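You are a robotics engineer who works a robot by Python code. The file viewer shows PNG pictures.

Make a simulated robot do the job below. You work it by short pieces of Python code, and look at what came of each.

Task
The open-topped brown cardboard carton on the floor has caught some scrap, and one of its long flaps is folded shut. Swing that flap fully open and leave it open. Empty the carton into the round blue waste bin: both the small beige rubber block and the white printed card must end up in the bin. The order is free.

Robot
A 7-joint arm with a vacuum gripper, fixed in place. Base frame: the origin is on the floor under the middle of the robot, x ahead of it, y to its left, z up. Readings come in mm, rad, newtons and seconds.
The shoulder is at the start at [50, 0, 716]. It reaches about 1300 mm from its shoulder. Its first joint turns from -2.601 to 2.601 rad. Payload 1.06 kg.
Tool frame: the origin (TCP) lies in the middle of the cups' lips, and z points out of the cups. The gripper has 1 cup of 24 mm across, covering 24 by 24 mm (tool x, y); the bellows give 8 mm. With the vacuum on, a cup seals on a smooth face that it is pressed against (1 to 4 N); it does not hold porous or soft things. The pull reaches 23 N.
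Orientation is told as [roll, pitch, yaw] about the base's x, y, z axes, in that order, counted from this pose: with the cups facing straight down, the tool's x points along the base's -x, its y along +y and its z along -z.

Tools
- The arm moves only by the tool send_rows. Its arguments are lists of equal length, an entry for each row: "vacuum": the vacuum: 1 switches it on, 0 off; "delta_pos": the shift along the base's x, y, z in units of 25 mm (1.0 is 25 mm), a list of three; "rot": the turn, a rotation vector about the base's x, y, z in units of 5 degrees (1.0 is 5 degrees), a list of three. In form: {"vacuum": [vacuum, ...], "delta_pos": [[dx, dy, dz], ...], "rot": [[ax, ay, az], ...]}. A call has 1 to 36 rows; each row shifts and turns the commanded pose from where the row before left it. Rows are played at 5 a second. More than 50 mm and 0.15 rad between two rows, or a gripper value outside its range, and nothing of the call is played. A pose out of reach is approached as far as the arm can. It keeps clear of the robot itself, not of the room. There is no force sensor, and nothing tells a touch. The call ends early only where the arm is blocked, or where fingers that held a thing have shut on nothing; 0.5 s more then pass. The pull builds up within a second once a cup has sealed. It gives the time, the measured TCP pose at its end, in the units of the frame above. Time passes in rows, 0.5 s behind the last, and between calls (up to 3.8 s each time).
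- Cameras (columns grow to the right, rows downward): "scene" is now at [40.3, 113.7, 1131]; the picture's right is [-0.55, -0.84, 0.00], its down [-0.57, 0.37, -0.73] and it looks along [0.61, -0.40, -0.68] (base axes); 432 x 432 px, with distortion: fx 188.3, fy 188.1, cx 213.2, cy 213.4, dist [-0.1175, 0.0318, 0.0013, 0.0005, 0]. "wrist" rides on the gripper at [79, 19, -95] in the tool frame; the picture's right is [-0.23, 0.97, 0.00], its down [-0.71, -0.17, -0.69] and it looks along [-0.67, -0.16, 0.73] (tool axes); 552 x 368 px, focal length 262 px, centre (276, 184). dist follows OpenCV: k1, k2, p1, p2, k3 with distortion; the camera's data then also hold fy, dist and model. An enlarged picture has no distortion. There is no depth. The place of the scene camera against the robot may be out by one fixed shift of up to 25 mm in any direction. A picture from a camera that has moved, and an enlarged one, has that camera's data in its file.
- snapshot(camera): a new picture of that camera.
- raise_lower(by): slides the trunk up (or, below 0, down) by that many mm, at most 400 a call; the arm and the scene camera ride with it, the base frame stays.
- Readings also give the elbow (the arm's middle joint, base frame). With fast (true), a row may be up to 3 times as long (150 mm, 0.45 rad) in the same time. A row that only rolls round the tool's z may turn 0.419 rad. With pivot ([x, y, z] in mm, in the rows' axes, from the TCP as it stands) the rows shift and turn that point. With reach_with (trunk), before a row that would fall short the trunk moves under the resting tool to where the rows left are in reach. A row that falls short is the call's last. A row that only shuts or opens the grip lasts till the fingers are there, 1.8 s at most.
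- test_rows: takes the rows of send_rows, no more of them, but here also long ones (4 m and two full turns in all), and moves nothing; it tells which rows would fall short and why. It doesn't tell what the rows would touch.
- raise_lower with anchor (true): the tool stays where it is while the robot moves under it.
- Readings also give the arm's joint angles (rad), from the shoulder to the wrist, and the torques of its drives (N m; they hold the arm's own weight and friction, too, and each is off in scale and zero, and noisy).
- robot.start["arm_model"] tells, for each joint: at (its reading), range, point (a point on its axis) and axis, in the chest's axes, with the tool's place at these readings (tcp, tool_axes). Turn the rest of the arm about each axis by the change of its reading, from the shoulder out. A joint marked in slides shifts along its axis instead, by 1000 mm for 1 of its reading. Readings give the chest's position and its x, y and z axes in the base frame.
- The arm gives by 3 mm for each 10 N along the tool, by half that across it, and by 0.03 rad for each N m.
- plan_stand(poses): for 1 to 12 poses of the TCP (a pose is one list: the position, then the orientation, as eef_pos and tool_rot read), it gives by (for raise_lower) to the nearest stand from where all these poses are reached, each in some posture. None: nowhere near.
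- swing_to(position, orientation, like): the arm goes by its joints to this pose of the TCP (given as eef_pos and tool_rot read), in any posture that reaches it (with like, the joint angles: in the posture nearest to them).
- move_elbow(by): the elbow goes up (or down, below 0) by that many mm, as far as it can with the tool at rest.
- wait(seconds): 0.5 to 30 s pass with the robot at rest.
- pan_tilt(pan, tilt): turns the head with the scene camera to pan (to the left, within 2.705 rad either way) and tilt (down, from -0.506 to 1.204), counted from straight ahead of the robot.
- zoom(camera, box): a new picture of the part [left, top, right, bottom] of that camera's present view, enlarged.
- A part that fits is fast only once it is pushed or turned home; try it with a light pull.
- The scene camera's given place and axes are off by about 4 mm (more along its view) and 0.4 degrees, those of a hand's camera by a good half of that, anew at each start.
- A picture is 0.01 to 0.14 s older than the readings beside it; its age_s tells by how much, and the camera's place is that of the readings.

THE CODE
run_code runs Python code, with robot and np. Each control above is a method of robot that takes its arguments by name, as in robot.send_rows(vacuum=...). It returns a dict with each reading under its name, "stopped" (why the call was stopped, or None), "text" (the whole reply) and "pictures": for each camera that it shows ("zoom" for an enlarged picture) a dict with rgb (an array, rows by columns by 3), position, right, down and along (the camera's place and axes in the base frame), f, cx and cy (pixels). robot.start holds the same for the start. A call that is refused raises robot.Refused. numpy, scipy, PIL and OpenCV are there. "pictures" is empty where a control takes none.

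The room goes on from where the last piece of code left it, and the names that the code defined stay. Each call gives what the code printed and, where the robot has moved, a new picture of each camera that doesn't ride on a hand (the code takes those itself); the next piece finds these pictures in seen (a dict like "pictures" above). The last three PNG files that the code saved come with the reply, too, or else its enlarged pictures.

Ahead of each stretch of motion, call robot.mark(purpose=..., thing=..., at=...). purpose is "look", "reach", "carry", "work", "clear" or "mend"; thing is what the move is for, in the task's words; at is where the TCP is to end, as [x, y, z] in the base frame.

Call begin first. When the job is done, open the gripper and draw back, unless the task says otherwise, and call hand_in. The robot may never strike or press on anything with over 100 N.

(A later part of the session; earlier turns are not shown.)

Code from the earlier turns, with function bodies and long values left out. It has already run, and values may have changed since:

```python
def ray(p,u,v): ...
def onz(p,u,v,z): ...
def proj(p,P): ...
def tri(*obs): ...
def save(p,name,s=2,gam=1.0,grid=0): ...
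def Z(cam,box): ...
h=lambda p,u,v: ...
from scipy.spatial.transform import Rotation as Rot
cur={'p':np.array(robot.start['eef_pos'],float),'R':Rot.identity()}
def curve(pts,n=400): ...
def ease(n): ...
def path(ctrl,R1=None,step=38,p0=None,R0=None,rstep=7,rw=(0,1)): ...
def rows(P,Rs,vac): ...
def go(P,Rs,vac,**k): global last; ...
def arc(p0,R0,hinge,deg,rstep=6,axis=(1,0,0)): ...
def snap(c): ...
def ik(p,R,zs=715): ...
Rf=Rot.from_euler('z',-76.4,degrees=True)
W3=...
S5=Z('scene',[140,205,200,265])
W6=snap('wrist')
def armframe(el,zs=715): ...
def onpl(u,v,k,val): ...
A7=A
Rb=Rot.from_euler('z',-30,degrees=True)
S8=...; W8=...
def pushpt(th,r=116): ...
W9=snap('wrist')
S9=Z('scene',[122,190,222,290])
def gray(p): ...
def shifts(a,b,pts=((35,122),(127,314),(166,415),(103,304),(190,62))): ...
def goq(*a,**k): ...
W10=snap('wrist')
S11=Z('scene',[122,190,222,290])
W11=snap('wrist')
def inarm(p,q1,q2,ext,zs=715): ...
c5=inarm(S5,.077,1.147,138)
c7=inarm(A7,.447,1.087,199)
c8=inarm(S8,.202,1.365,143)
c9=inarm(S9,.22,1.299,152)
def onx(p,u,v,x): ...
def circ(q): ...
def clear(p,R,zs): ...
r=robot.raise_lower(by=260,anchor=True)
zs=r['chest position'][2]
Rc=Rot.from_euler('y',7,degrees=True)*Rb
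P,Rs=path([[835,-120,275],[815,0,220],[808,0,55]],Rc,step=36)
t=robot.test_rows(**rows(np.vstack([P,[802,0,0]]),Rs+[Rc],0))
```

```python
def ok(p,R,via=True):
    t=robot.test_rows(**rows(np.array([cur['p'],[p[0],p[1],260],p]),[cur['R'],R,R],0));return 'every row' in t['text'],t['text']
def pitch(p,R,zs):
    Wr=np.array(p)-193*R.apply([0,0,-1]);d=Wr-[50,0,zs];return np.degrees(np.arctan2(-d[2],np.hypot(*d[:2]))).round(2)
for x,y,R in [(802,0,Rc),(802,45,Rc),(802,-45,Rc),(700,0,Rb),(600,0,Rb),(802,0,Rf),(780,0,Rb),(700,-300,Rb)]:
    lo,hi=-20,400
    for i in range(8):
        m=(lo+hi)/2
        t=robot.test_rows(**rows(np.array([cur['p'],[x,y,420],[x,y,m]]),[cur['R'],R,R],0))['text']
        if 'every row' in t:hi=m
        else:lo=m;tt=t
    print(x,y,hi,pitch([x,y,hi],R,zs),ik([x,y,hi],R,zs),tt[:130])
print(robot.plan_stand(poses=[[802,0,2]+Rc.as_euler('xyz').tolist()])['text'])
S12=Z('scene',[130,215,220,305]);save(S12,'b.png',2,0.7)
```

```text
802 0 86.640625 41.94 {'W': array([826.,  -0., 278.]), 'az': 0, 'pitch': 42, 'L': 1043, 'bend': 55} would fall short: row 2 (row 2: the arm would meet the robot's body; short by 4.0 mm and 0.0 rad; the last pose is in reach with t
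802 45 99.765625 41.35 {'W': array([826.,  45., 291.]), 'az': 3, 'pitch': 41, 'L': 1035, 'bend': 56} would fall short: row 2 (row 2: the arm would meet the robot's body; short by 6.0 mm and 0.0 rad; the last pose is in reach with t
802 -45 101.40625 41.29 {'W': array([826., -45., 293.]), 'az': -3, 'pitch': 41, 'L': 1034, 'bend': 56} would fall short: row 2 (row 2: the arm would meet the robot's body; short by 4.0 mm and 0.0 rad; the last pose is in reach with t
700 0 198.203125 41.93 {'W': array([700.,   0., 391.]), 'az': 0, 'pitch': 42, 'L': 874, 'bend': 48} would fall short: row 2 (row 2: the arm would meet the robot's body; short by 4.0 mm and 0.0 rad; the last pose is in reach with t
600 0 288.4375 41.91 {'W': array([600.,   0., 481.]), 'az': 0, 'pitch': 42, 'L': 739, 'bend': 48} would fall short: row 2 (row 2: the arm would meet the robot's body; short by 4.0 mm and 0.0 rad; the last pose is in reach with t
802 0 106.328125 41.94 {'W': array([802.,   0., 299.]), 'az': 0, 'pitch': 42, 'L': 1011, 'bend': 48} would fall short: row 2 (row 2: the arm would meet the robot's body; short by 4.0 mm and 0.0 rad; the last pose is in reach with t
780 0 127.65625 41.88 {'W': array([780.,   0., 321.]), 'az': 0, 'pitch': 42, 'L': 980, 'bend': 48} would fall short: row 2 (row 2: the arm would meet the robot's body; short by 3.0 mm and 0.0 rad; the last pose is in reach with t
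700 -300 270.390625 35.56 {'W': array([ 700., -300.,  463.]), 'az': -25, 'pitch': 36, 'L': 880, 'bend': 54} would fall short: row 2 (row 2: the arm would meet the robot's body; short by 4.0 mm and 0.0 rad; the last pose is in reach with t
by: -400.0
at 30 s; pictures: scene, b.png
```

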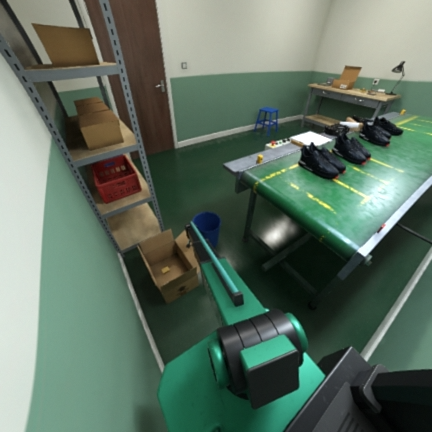

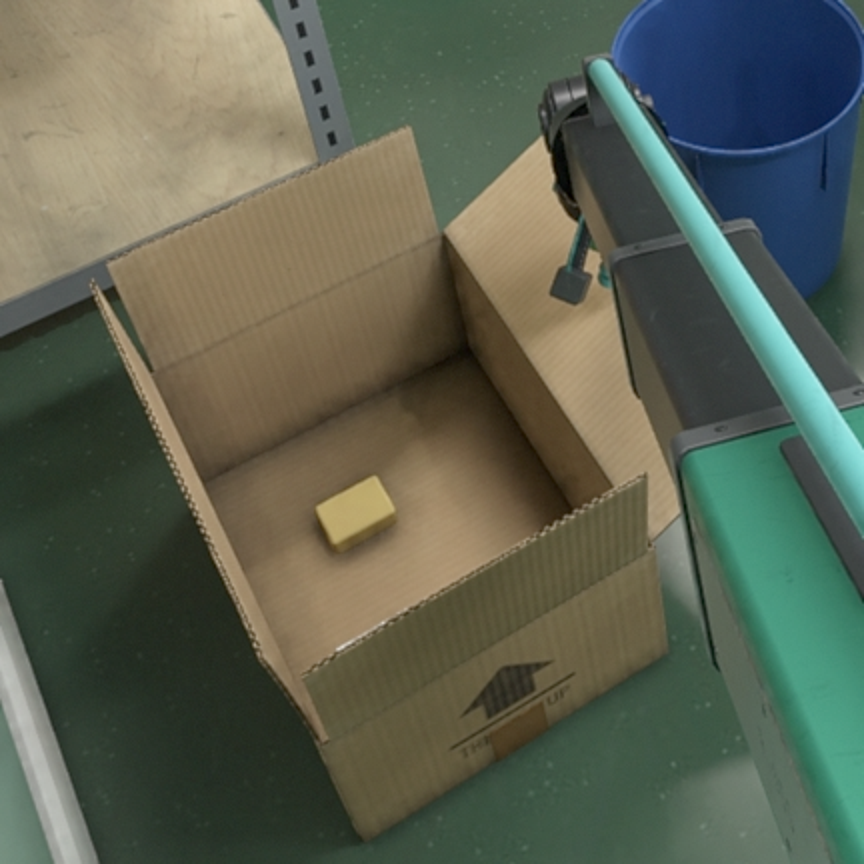

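```python
Rc=Rot.from_euler('y',15,degrees=True)*Rb
P,Rs=path([[835,-120,270],[812,0,240],[805,0,118]],Rc,step=36)
print([(clear(p_,r_,zs)) for p_,r_ in zip(P,Rs)])
print('final',clear([802,0,2],Rc,897),pitch([802,0,0],Rc,897),ik([802,0,2],Rc,897),'hover',clear([805,0,40],Rc,897))
t=robot.test_rows(**rows(P,Rs,0));print(t['text'])
if 'every row' in t['text']:
    goq(P,Rs,0)
    r=robot.raise_lower(by=-78);print(r['text']);zs=r['chest position'][2];cur['p']=cur['p']+[0,0,-78]
    W13=snap('wrist');save(W13,'a.png',2,0.7)
    S13=Z('scene',[125,205,215,295]);save(S13,'b.png',2,0.7)
```

```text
[235.3, 234.5, 232.9, 230.6, 229.8, 228.4, 224.2, 213.4, 192.6, 169.1, 145.8, 132.2, 127.8]
final 43.7 41.54 {'W': array([852.,   0., 188.]), 'az': 0, 'pitch': 41, 'L': 1070, 'bend': 64} hover 67.9
every row is in reach
[805.7, 0.3, 117.1] aim [805.   0. 118.] [1.26, 23.16, -21.31, -17.2, -0.1, -0.16, -0.18] None
t: 34.5
eef_pos: [805.1, -0.4, 40.1]
tool_rot: [-0.134, 0.224, -0.537]
joint angles: [0.0, 0.874, 0.255, 0.314, -0.002, -1.134, 0.524]
joint torques: [0.9, 23.0, -21.39, -18.09, -0.18, -0.24, -0.3]
elbow: [778.7, 0.1, 292.0]
trunk travel left (down, up): [-393.0, 317.0]
chest position: [0.2, 0.2, 900.2]
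chest axes: [[1.0, 0.0, -0.0001], [0.0, 1.0, -0.0001], [0.0001, 0.0001, 1.0]]
head pan, tilt: [-0.583, 0.747]
at 34 s; pictures: scene, a.png, b.png
```

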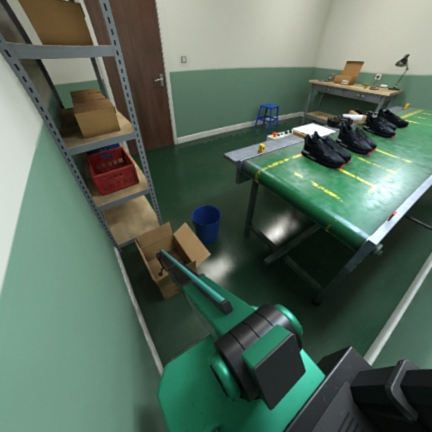

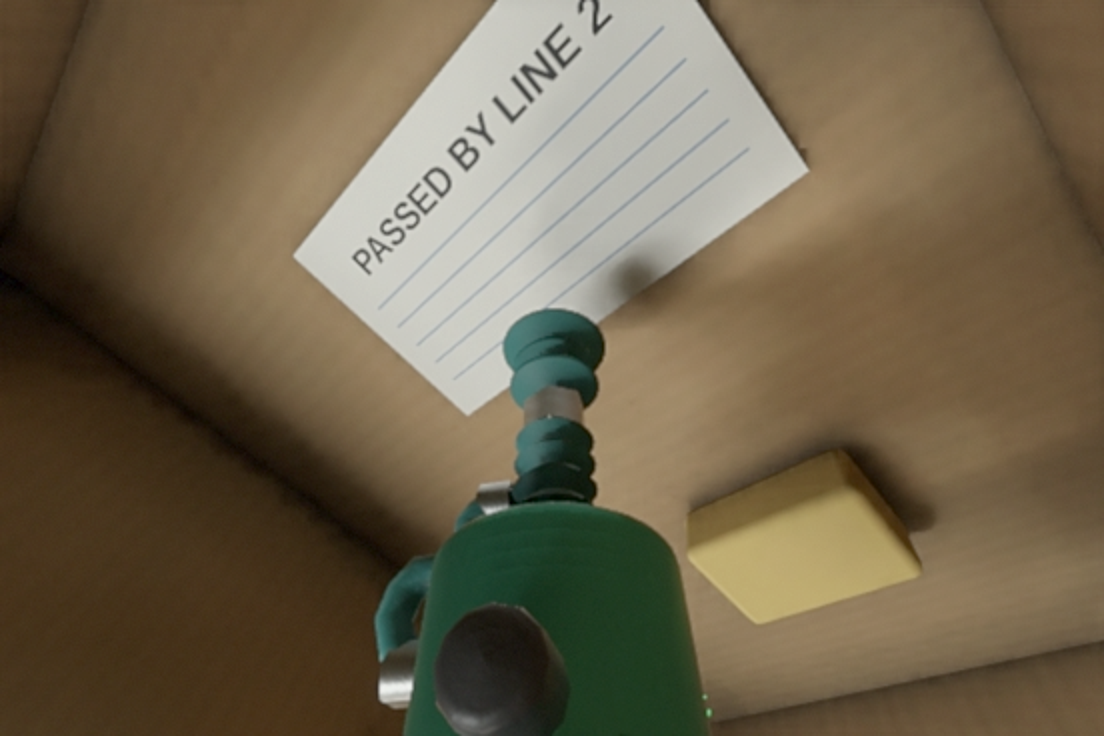

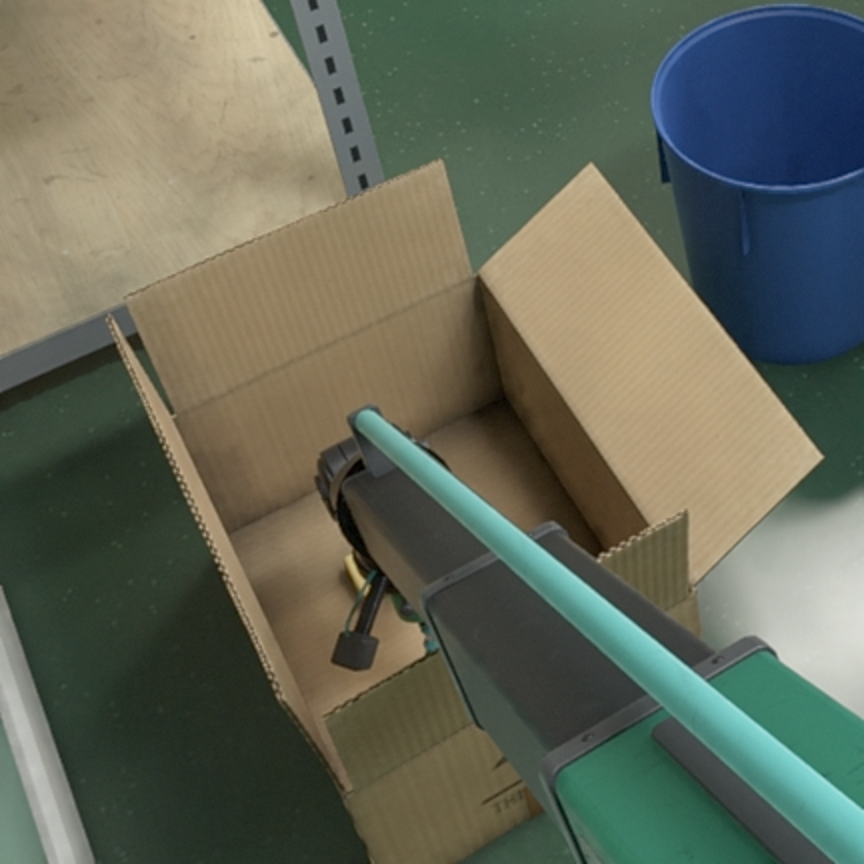

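```python
print(tri(h(W13,809,170),h(W6,565,84)),tri(h(W13,468,415),h(W3,570,99)),tri(h(W13,293,257),h(W3,422,98)))
for zz in (3,5,7):print(zz,[onz(*h(W13,u,v),zz).round(1)[:2] for u,v in [(809,170),(468,415),(293,257)]])
print('block',tri(h(W13,759,624),h(S12,378,476)),tri(h(W13,921,574),h(S12,315,508)),tri(h(W13,687,555),h(S12,397,511)),tri(h(W13,846,486),h(S12,333,544)))
print('block w6',tri(h(W13,921,574),h(W6,767,132)),tri(h(W13,846,486),h(W6,696,132)))
for zz in (24,27,30):print(zz,[onz(*h(W13,u,v),zz).round(1)[:2] for u,v in [(759,624),(921,574),(687,555),(846,486)]])
P,Rs=path([[803,0,1]],step=10)
print(robot.test_rows(**rows(P,Rs,0))['text'],clear(P[-1],Rc,zs),pitch(P[-1],Rc,zs))
```

```text
(array([817.8,  65.4,   9.9]), [0.5, 0.5]) (array([818.8, -60.9,   7.8]), [0.3, 0.3]) (array([743.5, -60.3,  10.1]), [0.7, 0.7])
3 [array([819.6,  65.5]), array([820.6, -64.7]), array([742.7, -66.1])]
5 [array([819. ,  65.4]), array([819.9, -63.1]), array([743.1, -64.4])]
7 [array([818.4,  65.3]), array([819.3, -61.4]), array([743.6, -62.7])]
block (array([942.3, -27. ,  23.8]), [1.6, 1.6]) (array([940.8,  30.7,  25.3]), [0.2, 0.2]) (array([901.2, -28.1,  22.1]), [0.7, 0.7]) (array([902.2,  29.5,  20.2]), [1.3, 1.3])
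block w6 (array([941.1,  31.6,  26. ]), [1.3, 1.3]) (array([897.2,  31. ,  26.1]), [1.9, 1.9])
24 [array([943.6, -26. ]), array([942.6,  30.3]), array([900. , -26.7]), array([897.6,  29.3])]
27 [array([939.4, -24. ]), array([938.5,  30.9]), array([897. , -24.7]), array([894.6,  29.9])]
30 [array([935.3, -22. ]), array([934.3,  31.5]), array([893.9, -22.6]), array([891.6,  30.6])]
every row is in reach 44.1 41.6
at 34 s; pictures: scene
```

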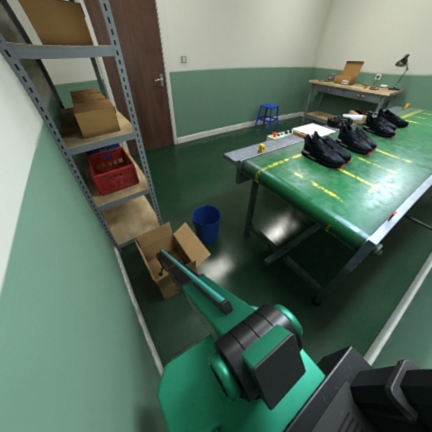

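```python
robot.mark(purpose='reach',thing='white printed card',at=[799.5,1,2.5])
P,Rs=path([[802,1,15],[799.5,1,2.5]],step=11)
n=len(P)-1
P=np.vstack([P]+[P[-1]]*3);Rs=Rs+[Rs[-1]]*3
go(P,Rs,[0]*(n-2)+[1]*5)
W14=snap('wrist');save(W14,'a.png',2,0.7)
S14=Z('scene',[125,205,215,295]);save(S14,'b.png',2,0.7)
save(Z('wrist',[216,135,336,215]),'c.png',2,0.7)
print(shifts(S13,S14,((343,257),(163,358),(220,82),(295,84))).astype(float).round(1))
```

```text
t: 36.3
eef_pos: [800.3, 1.3, 5.4]
tool_rot: [-0.134, 0.221, -0.536]
joint angles: [-0.002, 0.846, 0.272, 0.318, -0.002, -1.105, 0.525]
joint torques: [0.48, 10.6, -12.62, -6.29, -0.06, 0.21, -0.21]
elbow: [776.8, 2.6, 257.3]
joints allow a turn about the tool's z of: [2.443, -3.491]
trunk travel left (down, up): [-393.0, 317.0]
chest position: [-0.1, 0.1, 900.2]
chest axes: [[1.0, 0.0, 0.0004], [0.0, 1.0, -0.0001], [-0.0004, 0.0001, 1.0]]
head pan, tilt: [-0.583, 0.747]
aim [799.5   1.    2.5] [-0.133  0.226 -0.539] stopped None
[[-0.   0.1]
 [ 0.2  0. ]
 [ 0.1  0.3]
 [ 0.1  0.2]]
at 36 s; pictures: scene, a.png, b.png, c.png
```

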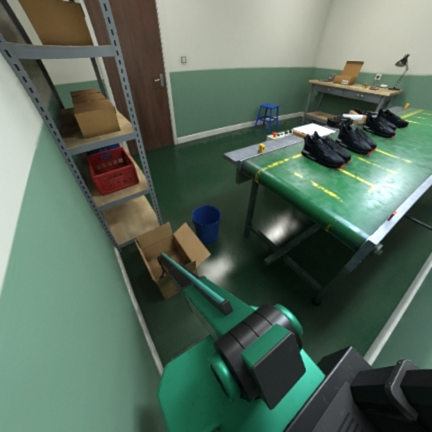

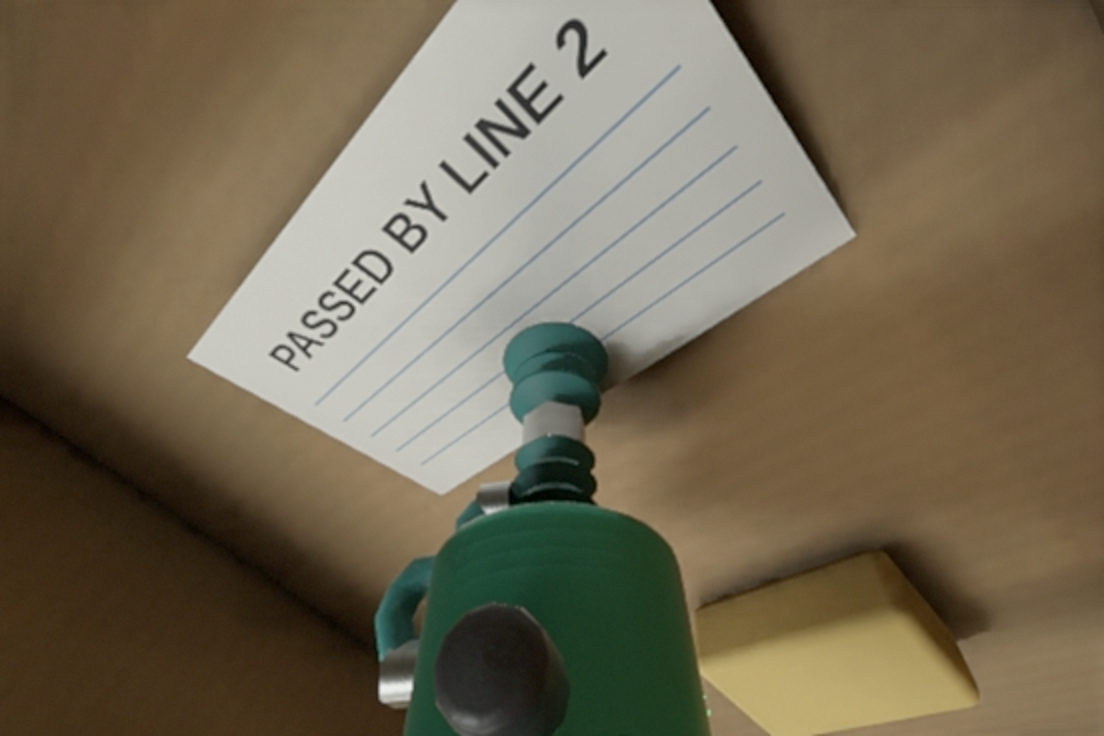

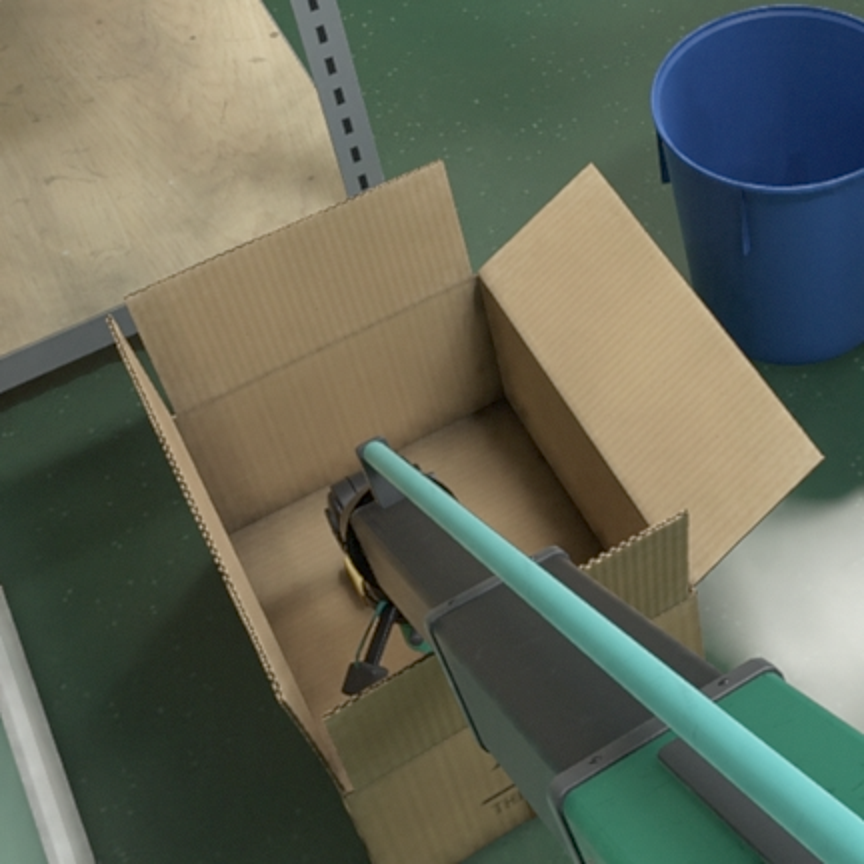

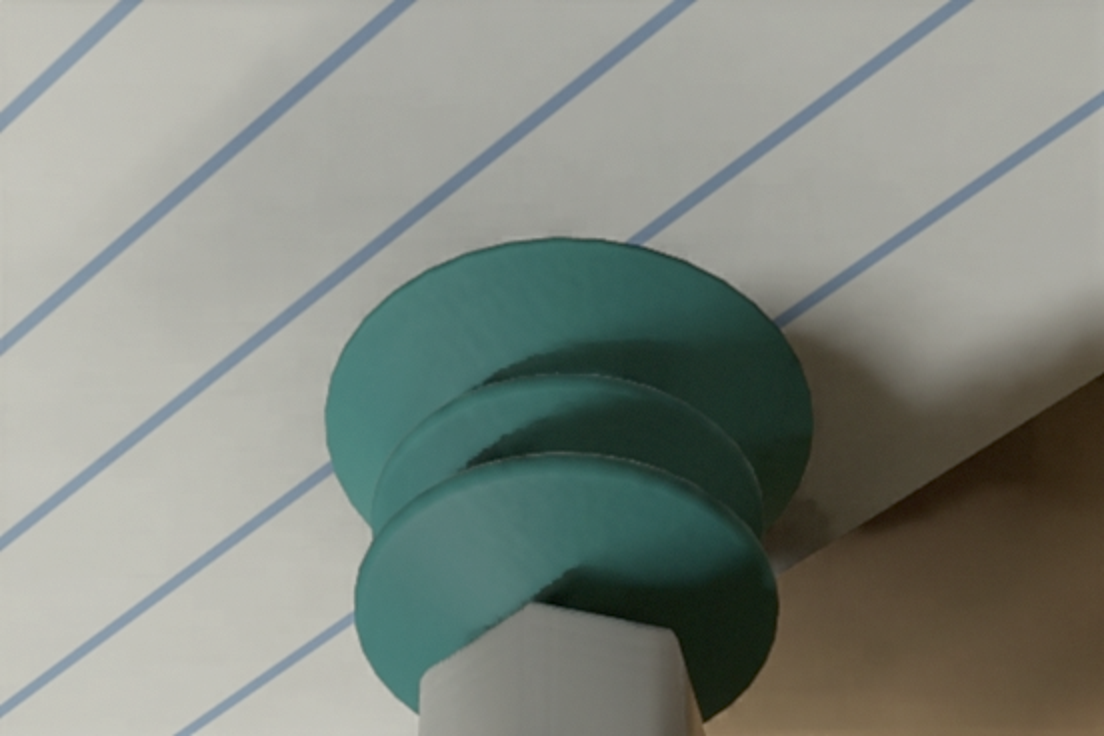

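```python
robot.mark(purpose='carry',thing='white printed card',at=[1005,-458,230])
P,Rs=path([[812,0,50],[850,-10,150]],Rb,step=26)
go(P,Rs,1)
W15=snap('wrist');save(W15,'a.png',2,0.7)
S15=Z('scene',[125,190,235,300]);save(S15,'b.png',2,0.7)
```

```text
t: 38.4
eef_pos: [850.8, -10.1, 150.5]
tool_rot: [0.0, 0.004, -0.522]
joint angles: [0.014, 0.963, 0.227, 0.271, 0.002, -0.967, 0.508]
joint torques: [1.42, 15.4, -11.89, -8.09, -0.18, -0.09, -0.26]
elbow: [766.1, -9.2, 401.2]
joints allow a turn about the tool's z of: [2.443, -3.491]
trunk travel left (down, up): [-393.0, 317.0]
chest position: [0.1, 0.1, 900.2]
chest axes: [[1.0, 0.0, 0.0001], [0.0, 1.0, -0.0001], [-0.0001, 0.0001, 1.0]]
head pan, tilt: [-0.583, 0.747]
aim [850. -10. 150.] [ 0.     0.    -0.524] stopped None
at 38 s; pictures: scene, a.png, b.png
```

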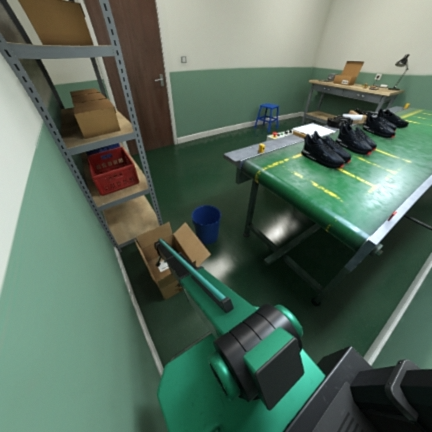

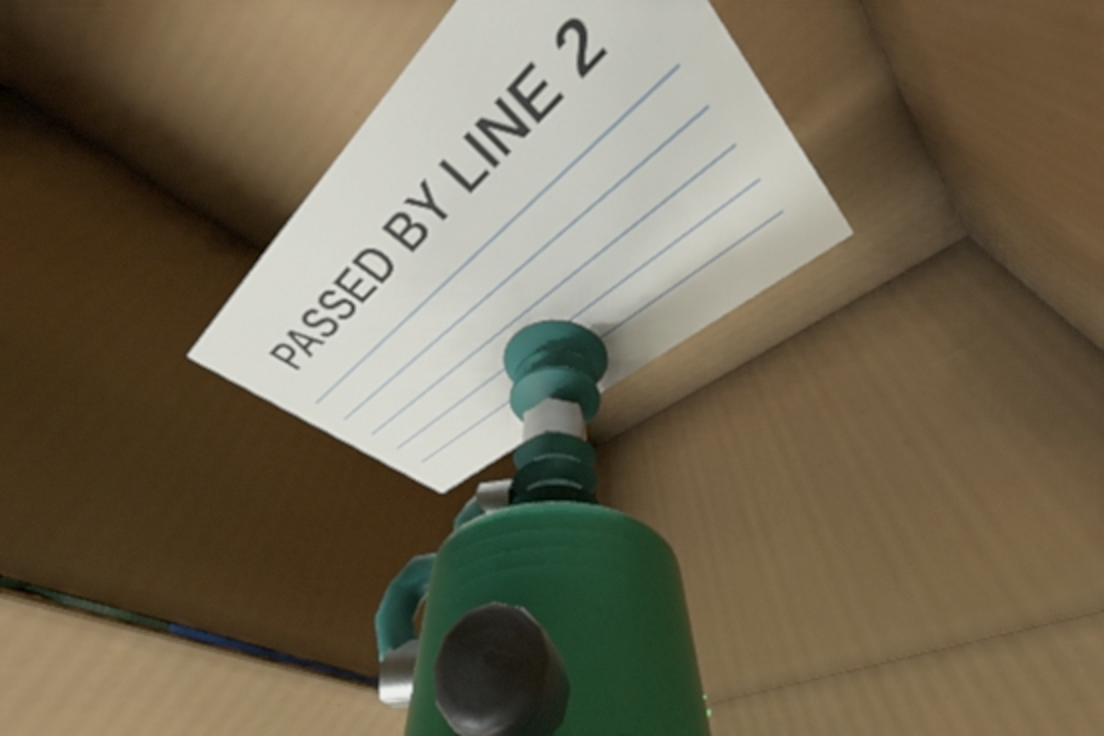

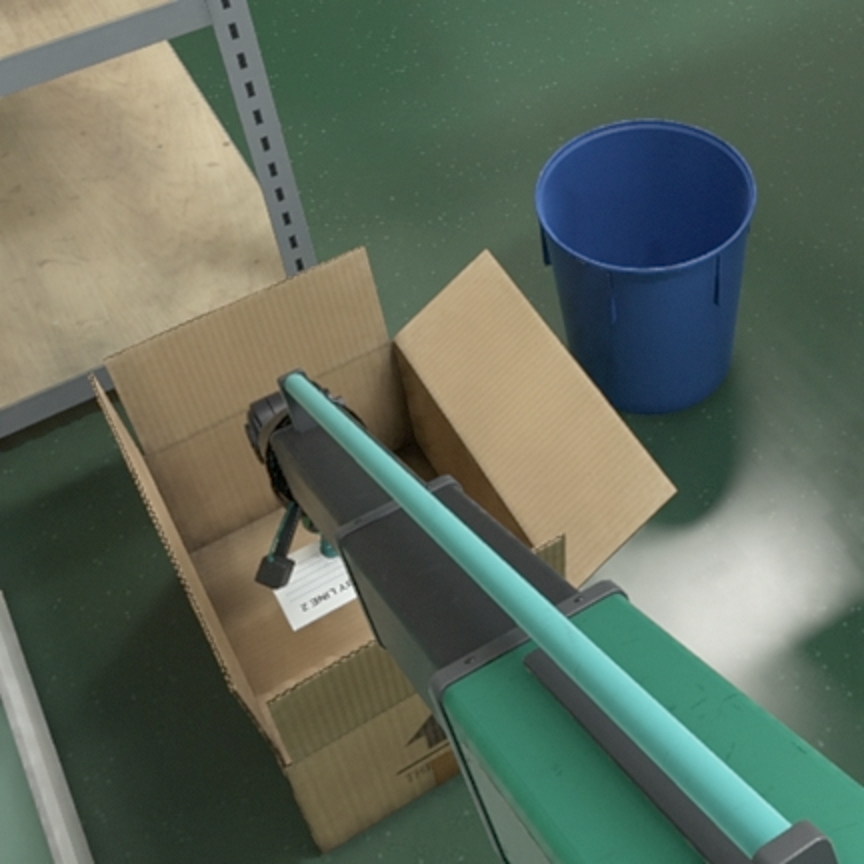

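```python
tang=np.array([0.434,0.901,0])
def Rbin(t,yaw=-100):return Rot.from_rotvec(-tang*np.radians(t))*Rot.from_euler('z',yaw,degrees=True)
P,Rs=path([[865,-30,320],[920,-270,365],[995,-468,365],[997,-468,215]],Rbin(25),step=40,rw=(0.05,0.8))
print(P.round().tolist(),ik(P[-1],Rs[-1],zs))
t=robot.test_rows(**rows(P,Rs,1));print(t['text'])
if 'every row' in t['text']:
    robot.mark(purpose='carry',thing='white printed card',at=[997,-468,215])
    go(P,Rs,1)
    W16=snap('wrist');save(W16,'a.png',2,0.7)
    S16=Z('scene',[125,190,235,300]);save(S16,'b.png',2,0.7)
```

```text
[[850.0, -10.0, 150.0], [851.0, -11.0, 161.0], [854.0, -16.0, 187.0], [858.0, -26.0, 225.0], [864.0, -41.0, 261.0], [870.0, -63.0, 293.0], [878.0, -91.0, 319.0], [887.0, -126.0, 336.0], [896.0, -163.0, 345.0], [905.0, -201.0, 351.0], [915.0, -239.0, 356.0], [926.0, -276.0, 360.0], [938.0, -314.0, 363.0], [951.0, -351.0, 365.0], [965.0, -388.0, 364.0], [978.0, -422.0, 350.0], [988.0, -447.0, 322.0], [993.0, -461.0, 285.0], [996.0, -467.0, 246.0], [997.0, -468.0, 223.0], [997.0, -468.0, 215.0]] {'W': array([ 924., -433.,  390.]), 'az': -26, 'pitch': 28, 'L': 1100, 'bend': 37}
every row is in reach
t: 42.8
eef_pos: [997.8, -468.6, 214.1]
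tool_rot: [0.418, -0.119, -1.771]
joint angles: [0.459, 1.089, 0.304, 0.318, -0.002, -0.654, 1.288]
joint torques: [0.68, 22.39, -6.41, -2.74, -0.15, 0.29, -0.15]
elbow: [844.0, -394.9, 438.3]
joints allow a turn about the tool's z of: [1.745, -4.189]
trunk travel left (down, up): [-393.0, 317.0]
chest position: [0.2, 0.1, 900.2]
chest axes: [[1.0, 0.0, 0.0], [0.0, 1.0, 0.0], [0.0, 0.0, 1.0]]
head pan, tilt: [-0.583, 0.747]
aim [ 997. -468.  215.] [ 0.422 -0.115 -1.77 ] stopped None
at 43 s; pictures: scene, a.png, b.png
```

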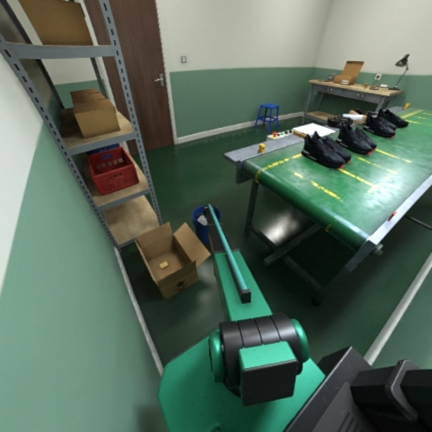

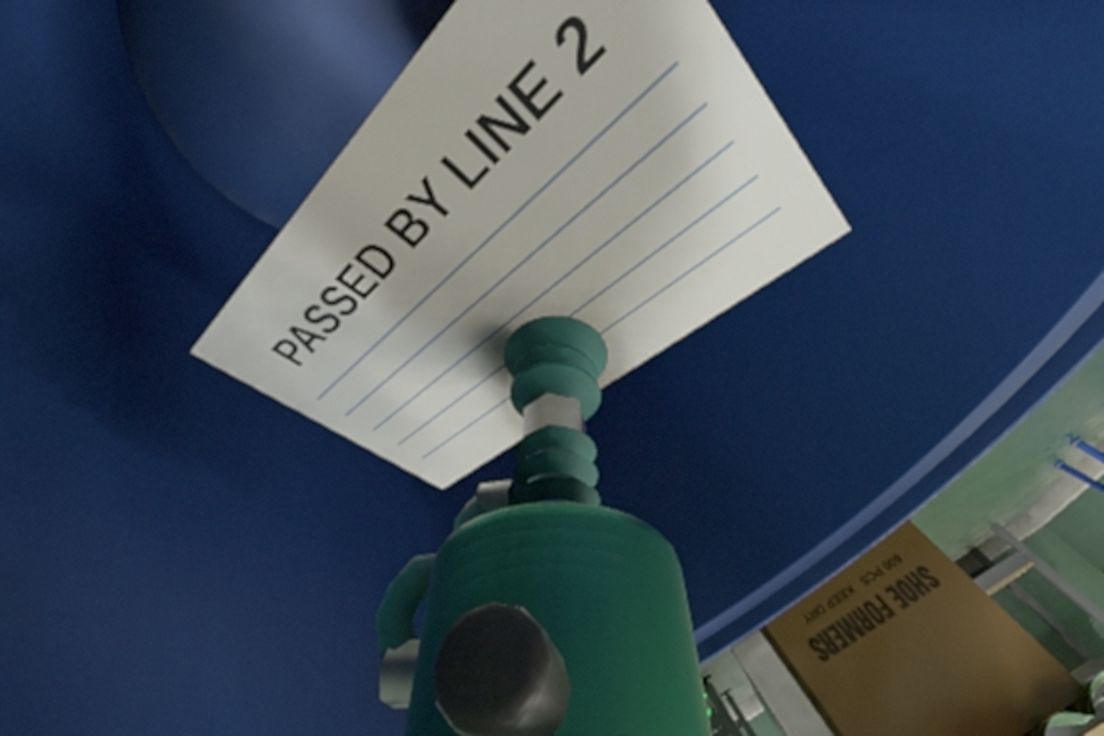

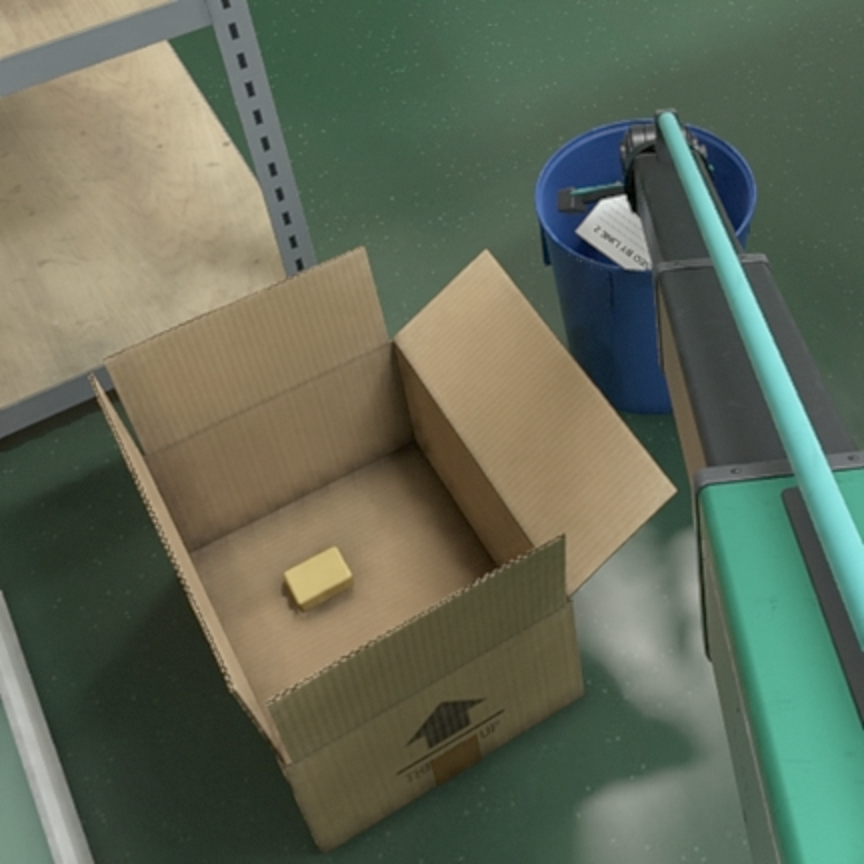

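```python
robot.mark(purpose='clear',thing='white printed card',at=[997,-468,215])
goq(np.array([cur['p']]*4),[cur['R']]*4,0)
W17=snap('wrist');save(W17,'a.png',2,0.6)
P,Rs=path([[985,-458,345],[940,-250,330],[920,2,280],[920,2,48]],Rb,step=44,rw=(0.12,0.75))
print(P.round().tolist(),[clear(p_,r_,zs) for p_,r_ in zip(P,Rs)])
print(robot.test_rows(**rows(np.vstack([P,[920,2,21]]),Rs+[Rb],0))['text'],ik([920,2,21],Rb,zs))
```

```text
[999.1, -468.1, 215.6] aim [ 997. -468.  215.] [0.75, 29.03, -14.79, -12.3, -0.18, 0.15, -0.19] None
[[997.0, -468.0, 215.0], [996.0, -467.0, 227.0], [993.0, -462.0, 254.0], [987.0, -448.0, 293.0], [978.0, -420.0, 323.0], [969.0, -383.0, 337.0], [960.0, -342.0, 337.0], [952.0, -301.0, 333.0], [945.0, -260.0, 328.0], [940.0, -219.0, 322.0], [935.0, -179.0, 315.0], [931.0, -138.0, 308.0], [928.0, -98.0, 297.0], [925.0, -63.0, 274.0], [923.0, -37.0, 242.0], [922.0, -19.0, 204.0], [921.0, -8.0, 164.0], [920.0, -2.0, 123.0], [920.0, 1.0, 81.0], [920.0, 2.0, 56.0], [920.0, 2.0, 48.0]] [999, 999, 999, 999, 999, 999, 999, 297.9, 291.6, 285.5, 279.9, 276.4, 271.1, 257.3, 236.6, 210.8, 183.2, 155.8, 129.2, 113.7, 108.6]
every row is in reach {'W': array([920.,   2., 214.]), 'az': 0, 'pitch': 38, 'L': 1108, 'bend': 52}
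at 44 s; pictures: scene, a.png
```

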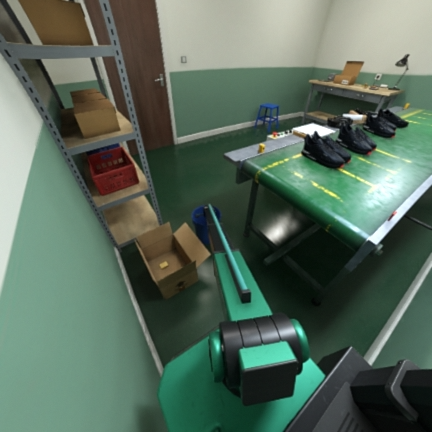

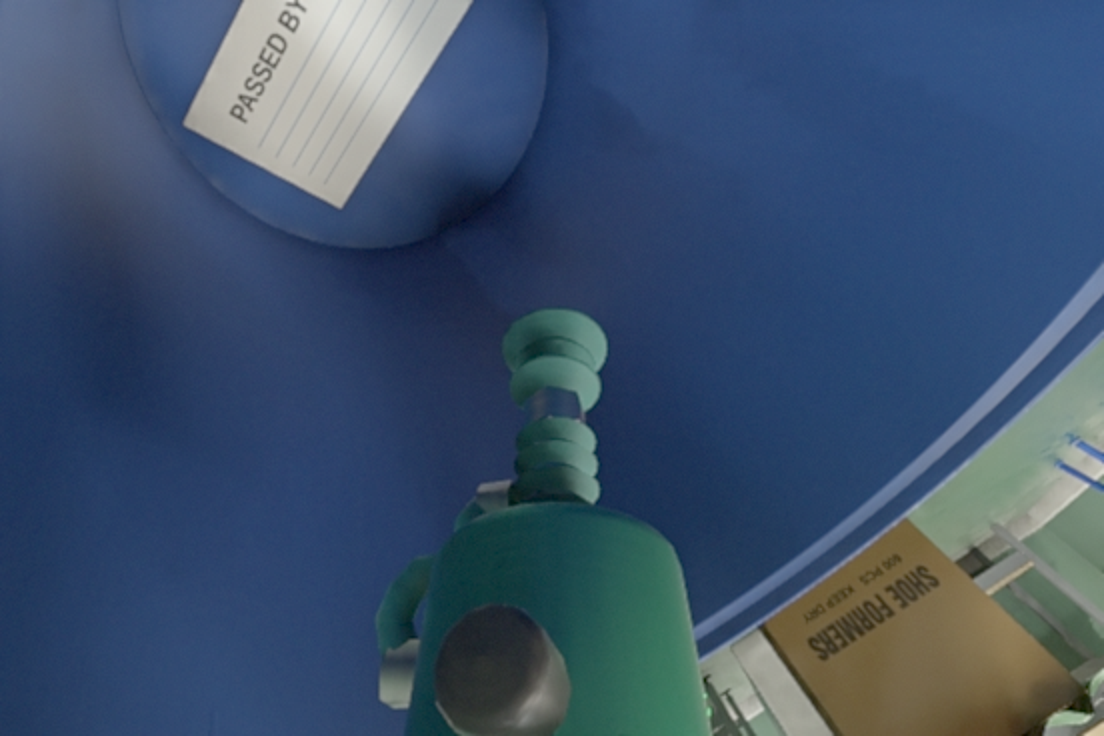

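```python
Rk=Rot.from_euler('y',-3,degrees=True)*Rb
robot.mark(purpose='reach',thing='small beige rubber block',at=[920,2,23])
P,Rs=path([[985,-458,345],[940,-250,330],[920,2,280],[919,2,48]],Rk,step=44,rw=(0.12,0.75))
go(P,Rs,0)
W18=snap('wrist');save(W18,'a.png',2,0.7)
```

```text
t: 48.4
eef_pos: [919.6, 0.8, 49.4]
tool_rot: [0.028, -0.049, -0.526]
joint angles: [-0.002, 0.916, 0.295, 0.307, -0.003, -0.859, 0.529]
joint torques: [1.38, 24.61, -19.72, -16.06, -0.07, 0.03, -0.19]
elbow: [831.8, 1.5, 302.6]
joints allow a turn about the tool's z of: [2.443, -3.491]
trunk travel left (down, up): [-393.0, 317.0]
chest position: [0.2, 0.1, 900.2]
chest axes: [[1.0, 0.0, 0.0001], [0.0, 1.0, -0.0001], [-0.0001, 0.0001, 1.0]]
head pan, tilt: [-0.583, 0.747]
aim [919.   2.  48.] [ 0.026 -0.045 -0.524] stopped None
at 48 s; pictures: scene, a.png
```

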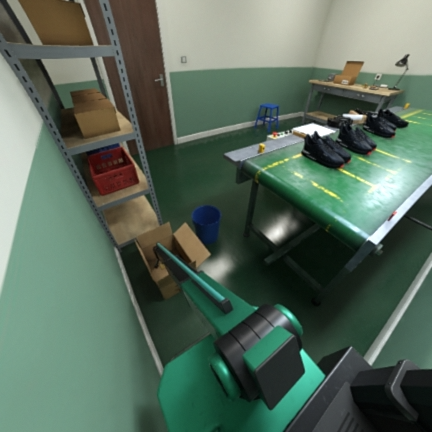

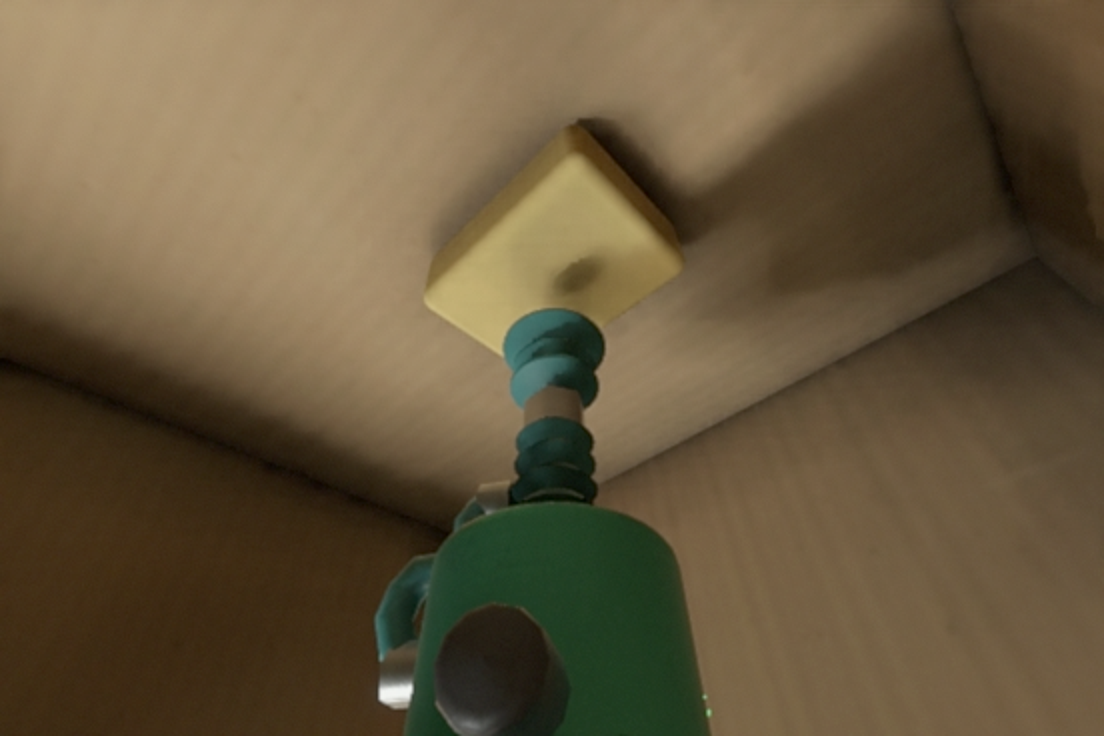

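```python
a=tri(h(W18,683,268),h(W13,921,574));b=tri(h(W18,424,300),h(W13,687,555));print(a,b)
c=(a[0]+b[0])/2;print(c)
assert abs(c[0]-920)<5 and abs(c[1]-2)<5 and 20<c[2]<30
tg=[c[0],c[1],c[2]-2]
robot.mark(purpose='reach',thing='small beige rubber block',at=[float(x) for x in tg])
P,Rs=path([tg],step=10);n=len(P)-1
P=np.vstack([P]+[P[-1]]*3);Rs=Rs+[Rs[-1]]*3
goq(P,Rs,[0]*(n-2)+[1]*5)
W19=snap('wrist');save(W19,'a.png',2,0.7)
```

```text
(array([941.9,  30.1,  24.6]), [0.2, 0.2]) (array([899.7, -26.7,  24.6]), [0.3, 0.3])
[920.8   1.7  24.6]
[921.9, 1.8, 26.1] aim [920.8   1.7  22.6] [0.35, 1.86, -3.34, 1.37, 0.0, -0.47, -0.11] None
at 50 s; pictures: scene, a.png
```

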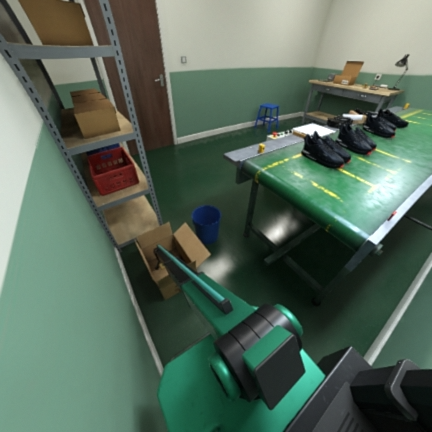

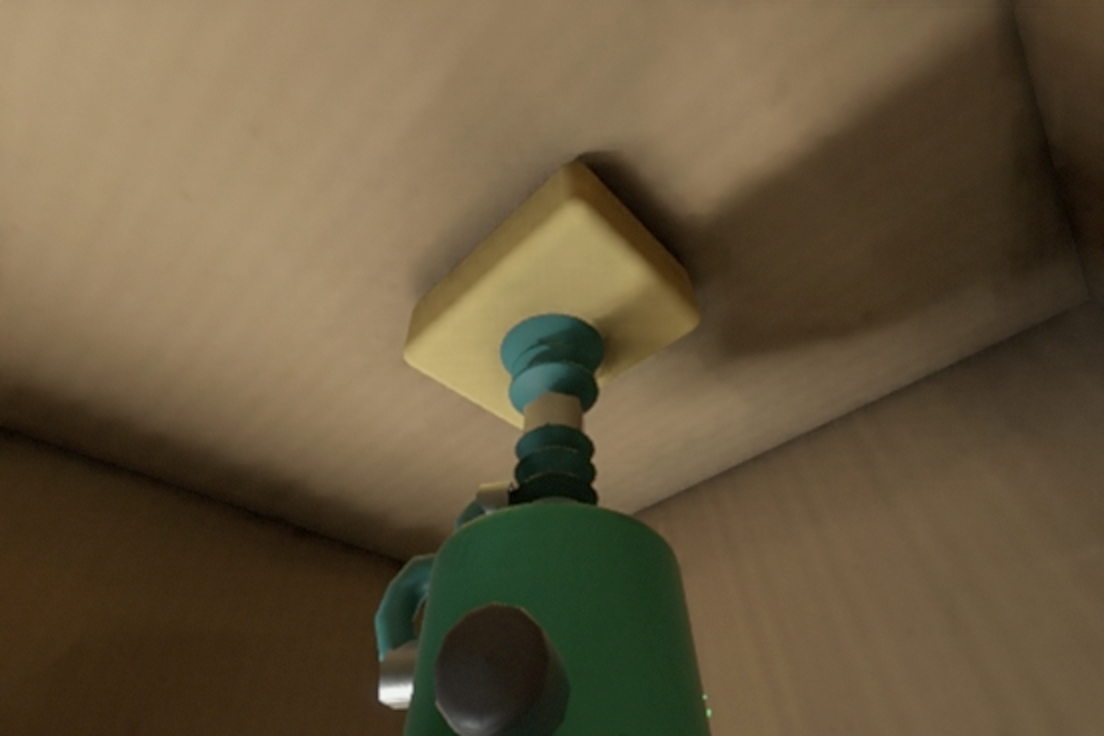

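```python
robot.mark(purpose='carry',thing='small beige rubber block',at=[997,-460,212])
P,Rs=path([[920,-5,130]],step=30)
goq(P,Rs,1)
W20=snap('wrist');s=shifts(W19,W20,((204,178),(348,160)));print(s,W20['rgb'][135,285],W19['rgb'][135,285])
if np.abs(s).max()<6:
    P,Rs=path([[920,-25,320],[945,-270,350],[995,-460,350],[997,-460,212]],Rbin(25),step=38,rw=(0.05,0.8))
    t=robot.test_rows(**rows(P,Rs,1));print(t['text'])
    if 'every row' in t['text']:goq(P,Rs,1)
W21=snap('wrist');save(W21,'a.png',2,0.7)
S21=Z('scene',[125,190,235,300]);save(S21,'b.png',2,0.7)
```

```text
[920.8, -4.4, 129.1] aim [920.  -5. 130.] [1.03, 7.73, -4.91, -1.76, -0.18, -0.24, -0.19] None
[[ 23.148956 -22.5197  ]
 [ 47.328613 -85.77935 ]] [152 131  73] [139 118  65]
at 52 s; pictures: scene, a.png, b.png
```

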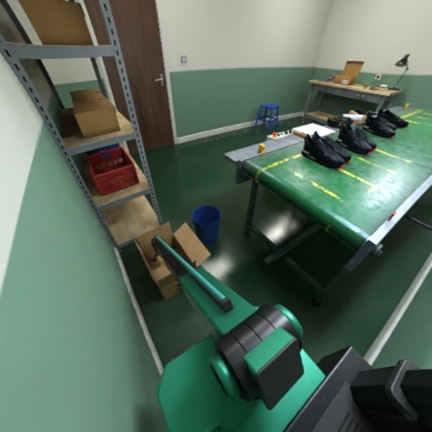

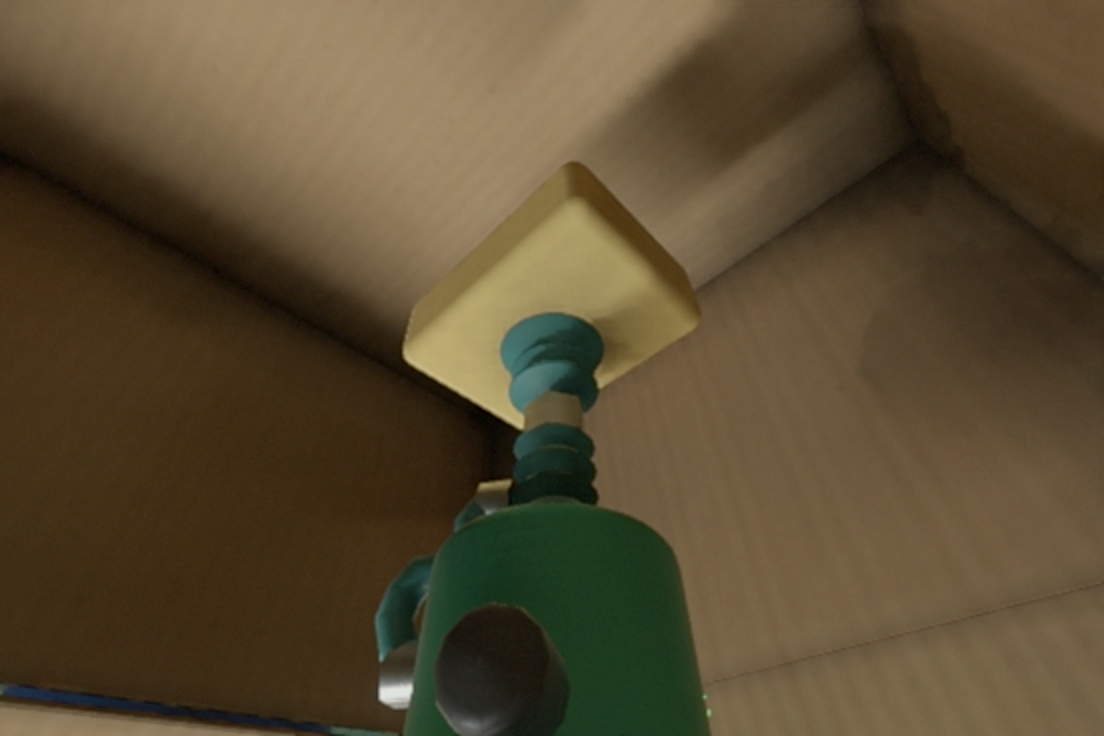

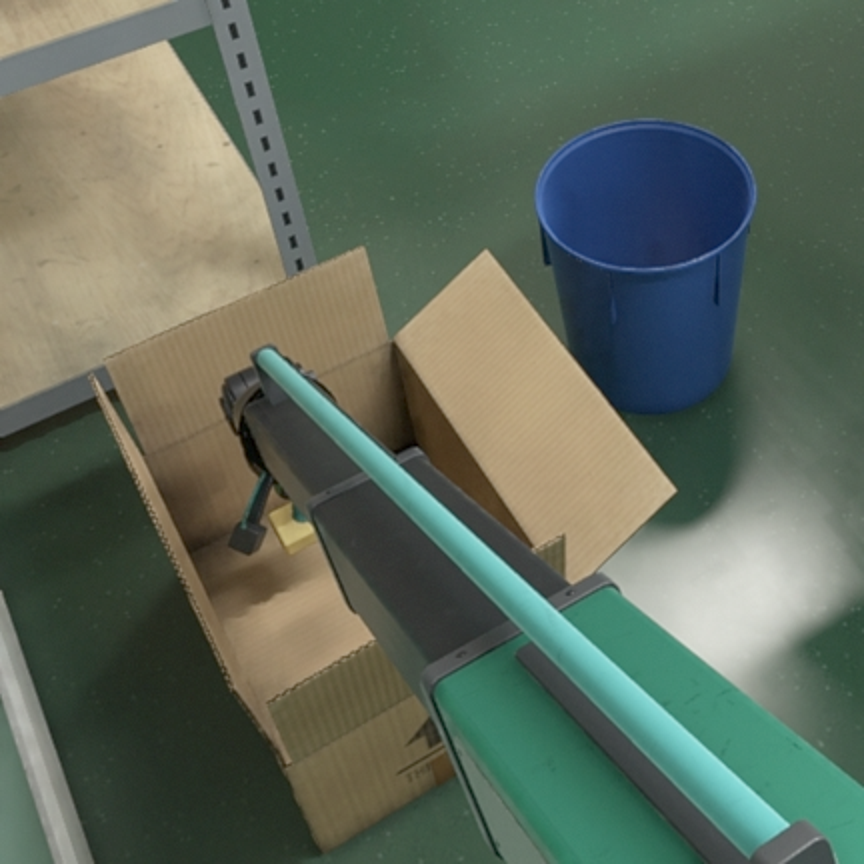

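```python
robot.mark(purpose='carry',thing='small beige rubber block',at=[997,-460,212])
P,Rs=path([[920,-25,320],[945,-270,350],[995,-460,350],[997,-460,212]],Rbin(25),step=38,rw=(0.05,0.8))
t=robot.test_rows(**rows(P,Rs,1));print(t['text'])
if 'every row' in t['text']:goq(P,Rs,1)
W21=snap('wrist');save(W21,'a.png',2,0.7)
S21=Z('scene',[125,190,235,300]);save(S21,'b.png',2,0.7)
```

```text
every row is in reach
[998.9, -459.2, 212.1] aim [ 997. -460.  212.] [0.73, 14.8, 2.89, 6.65, -0.03, 0.22, -0.19] None
at 56 s; pictures: scene, a.png, b.png
```

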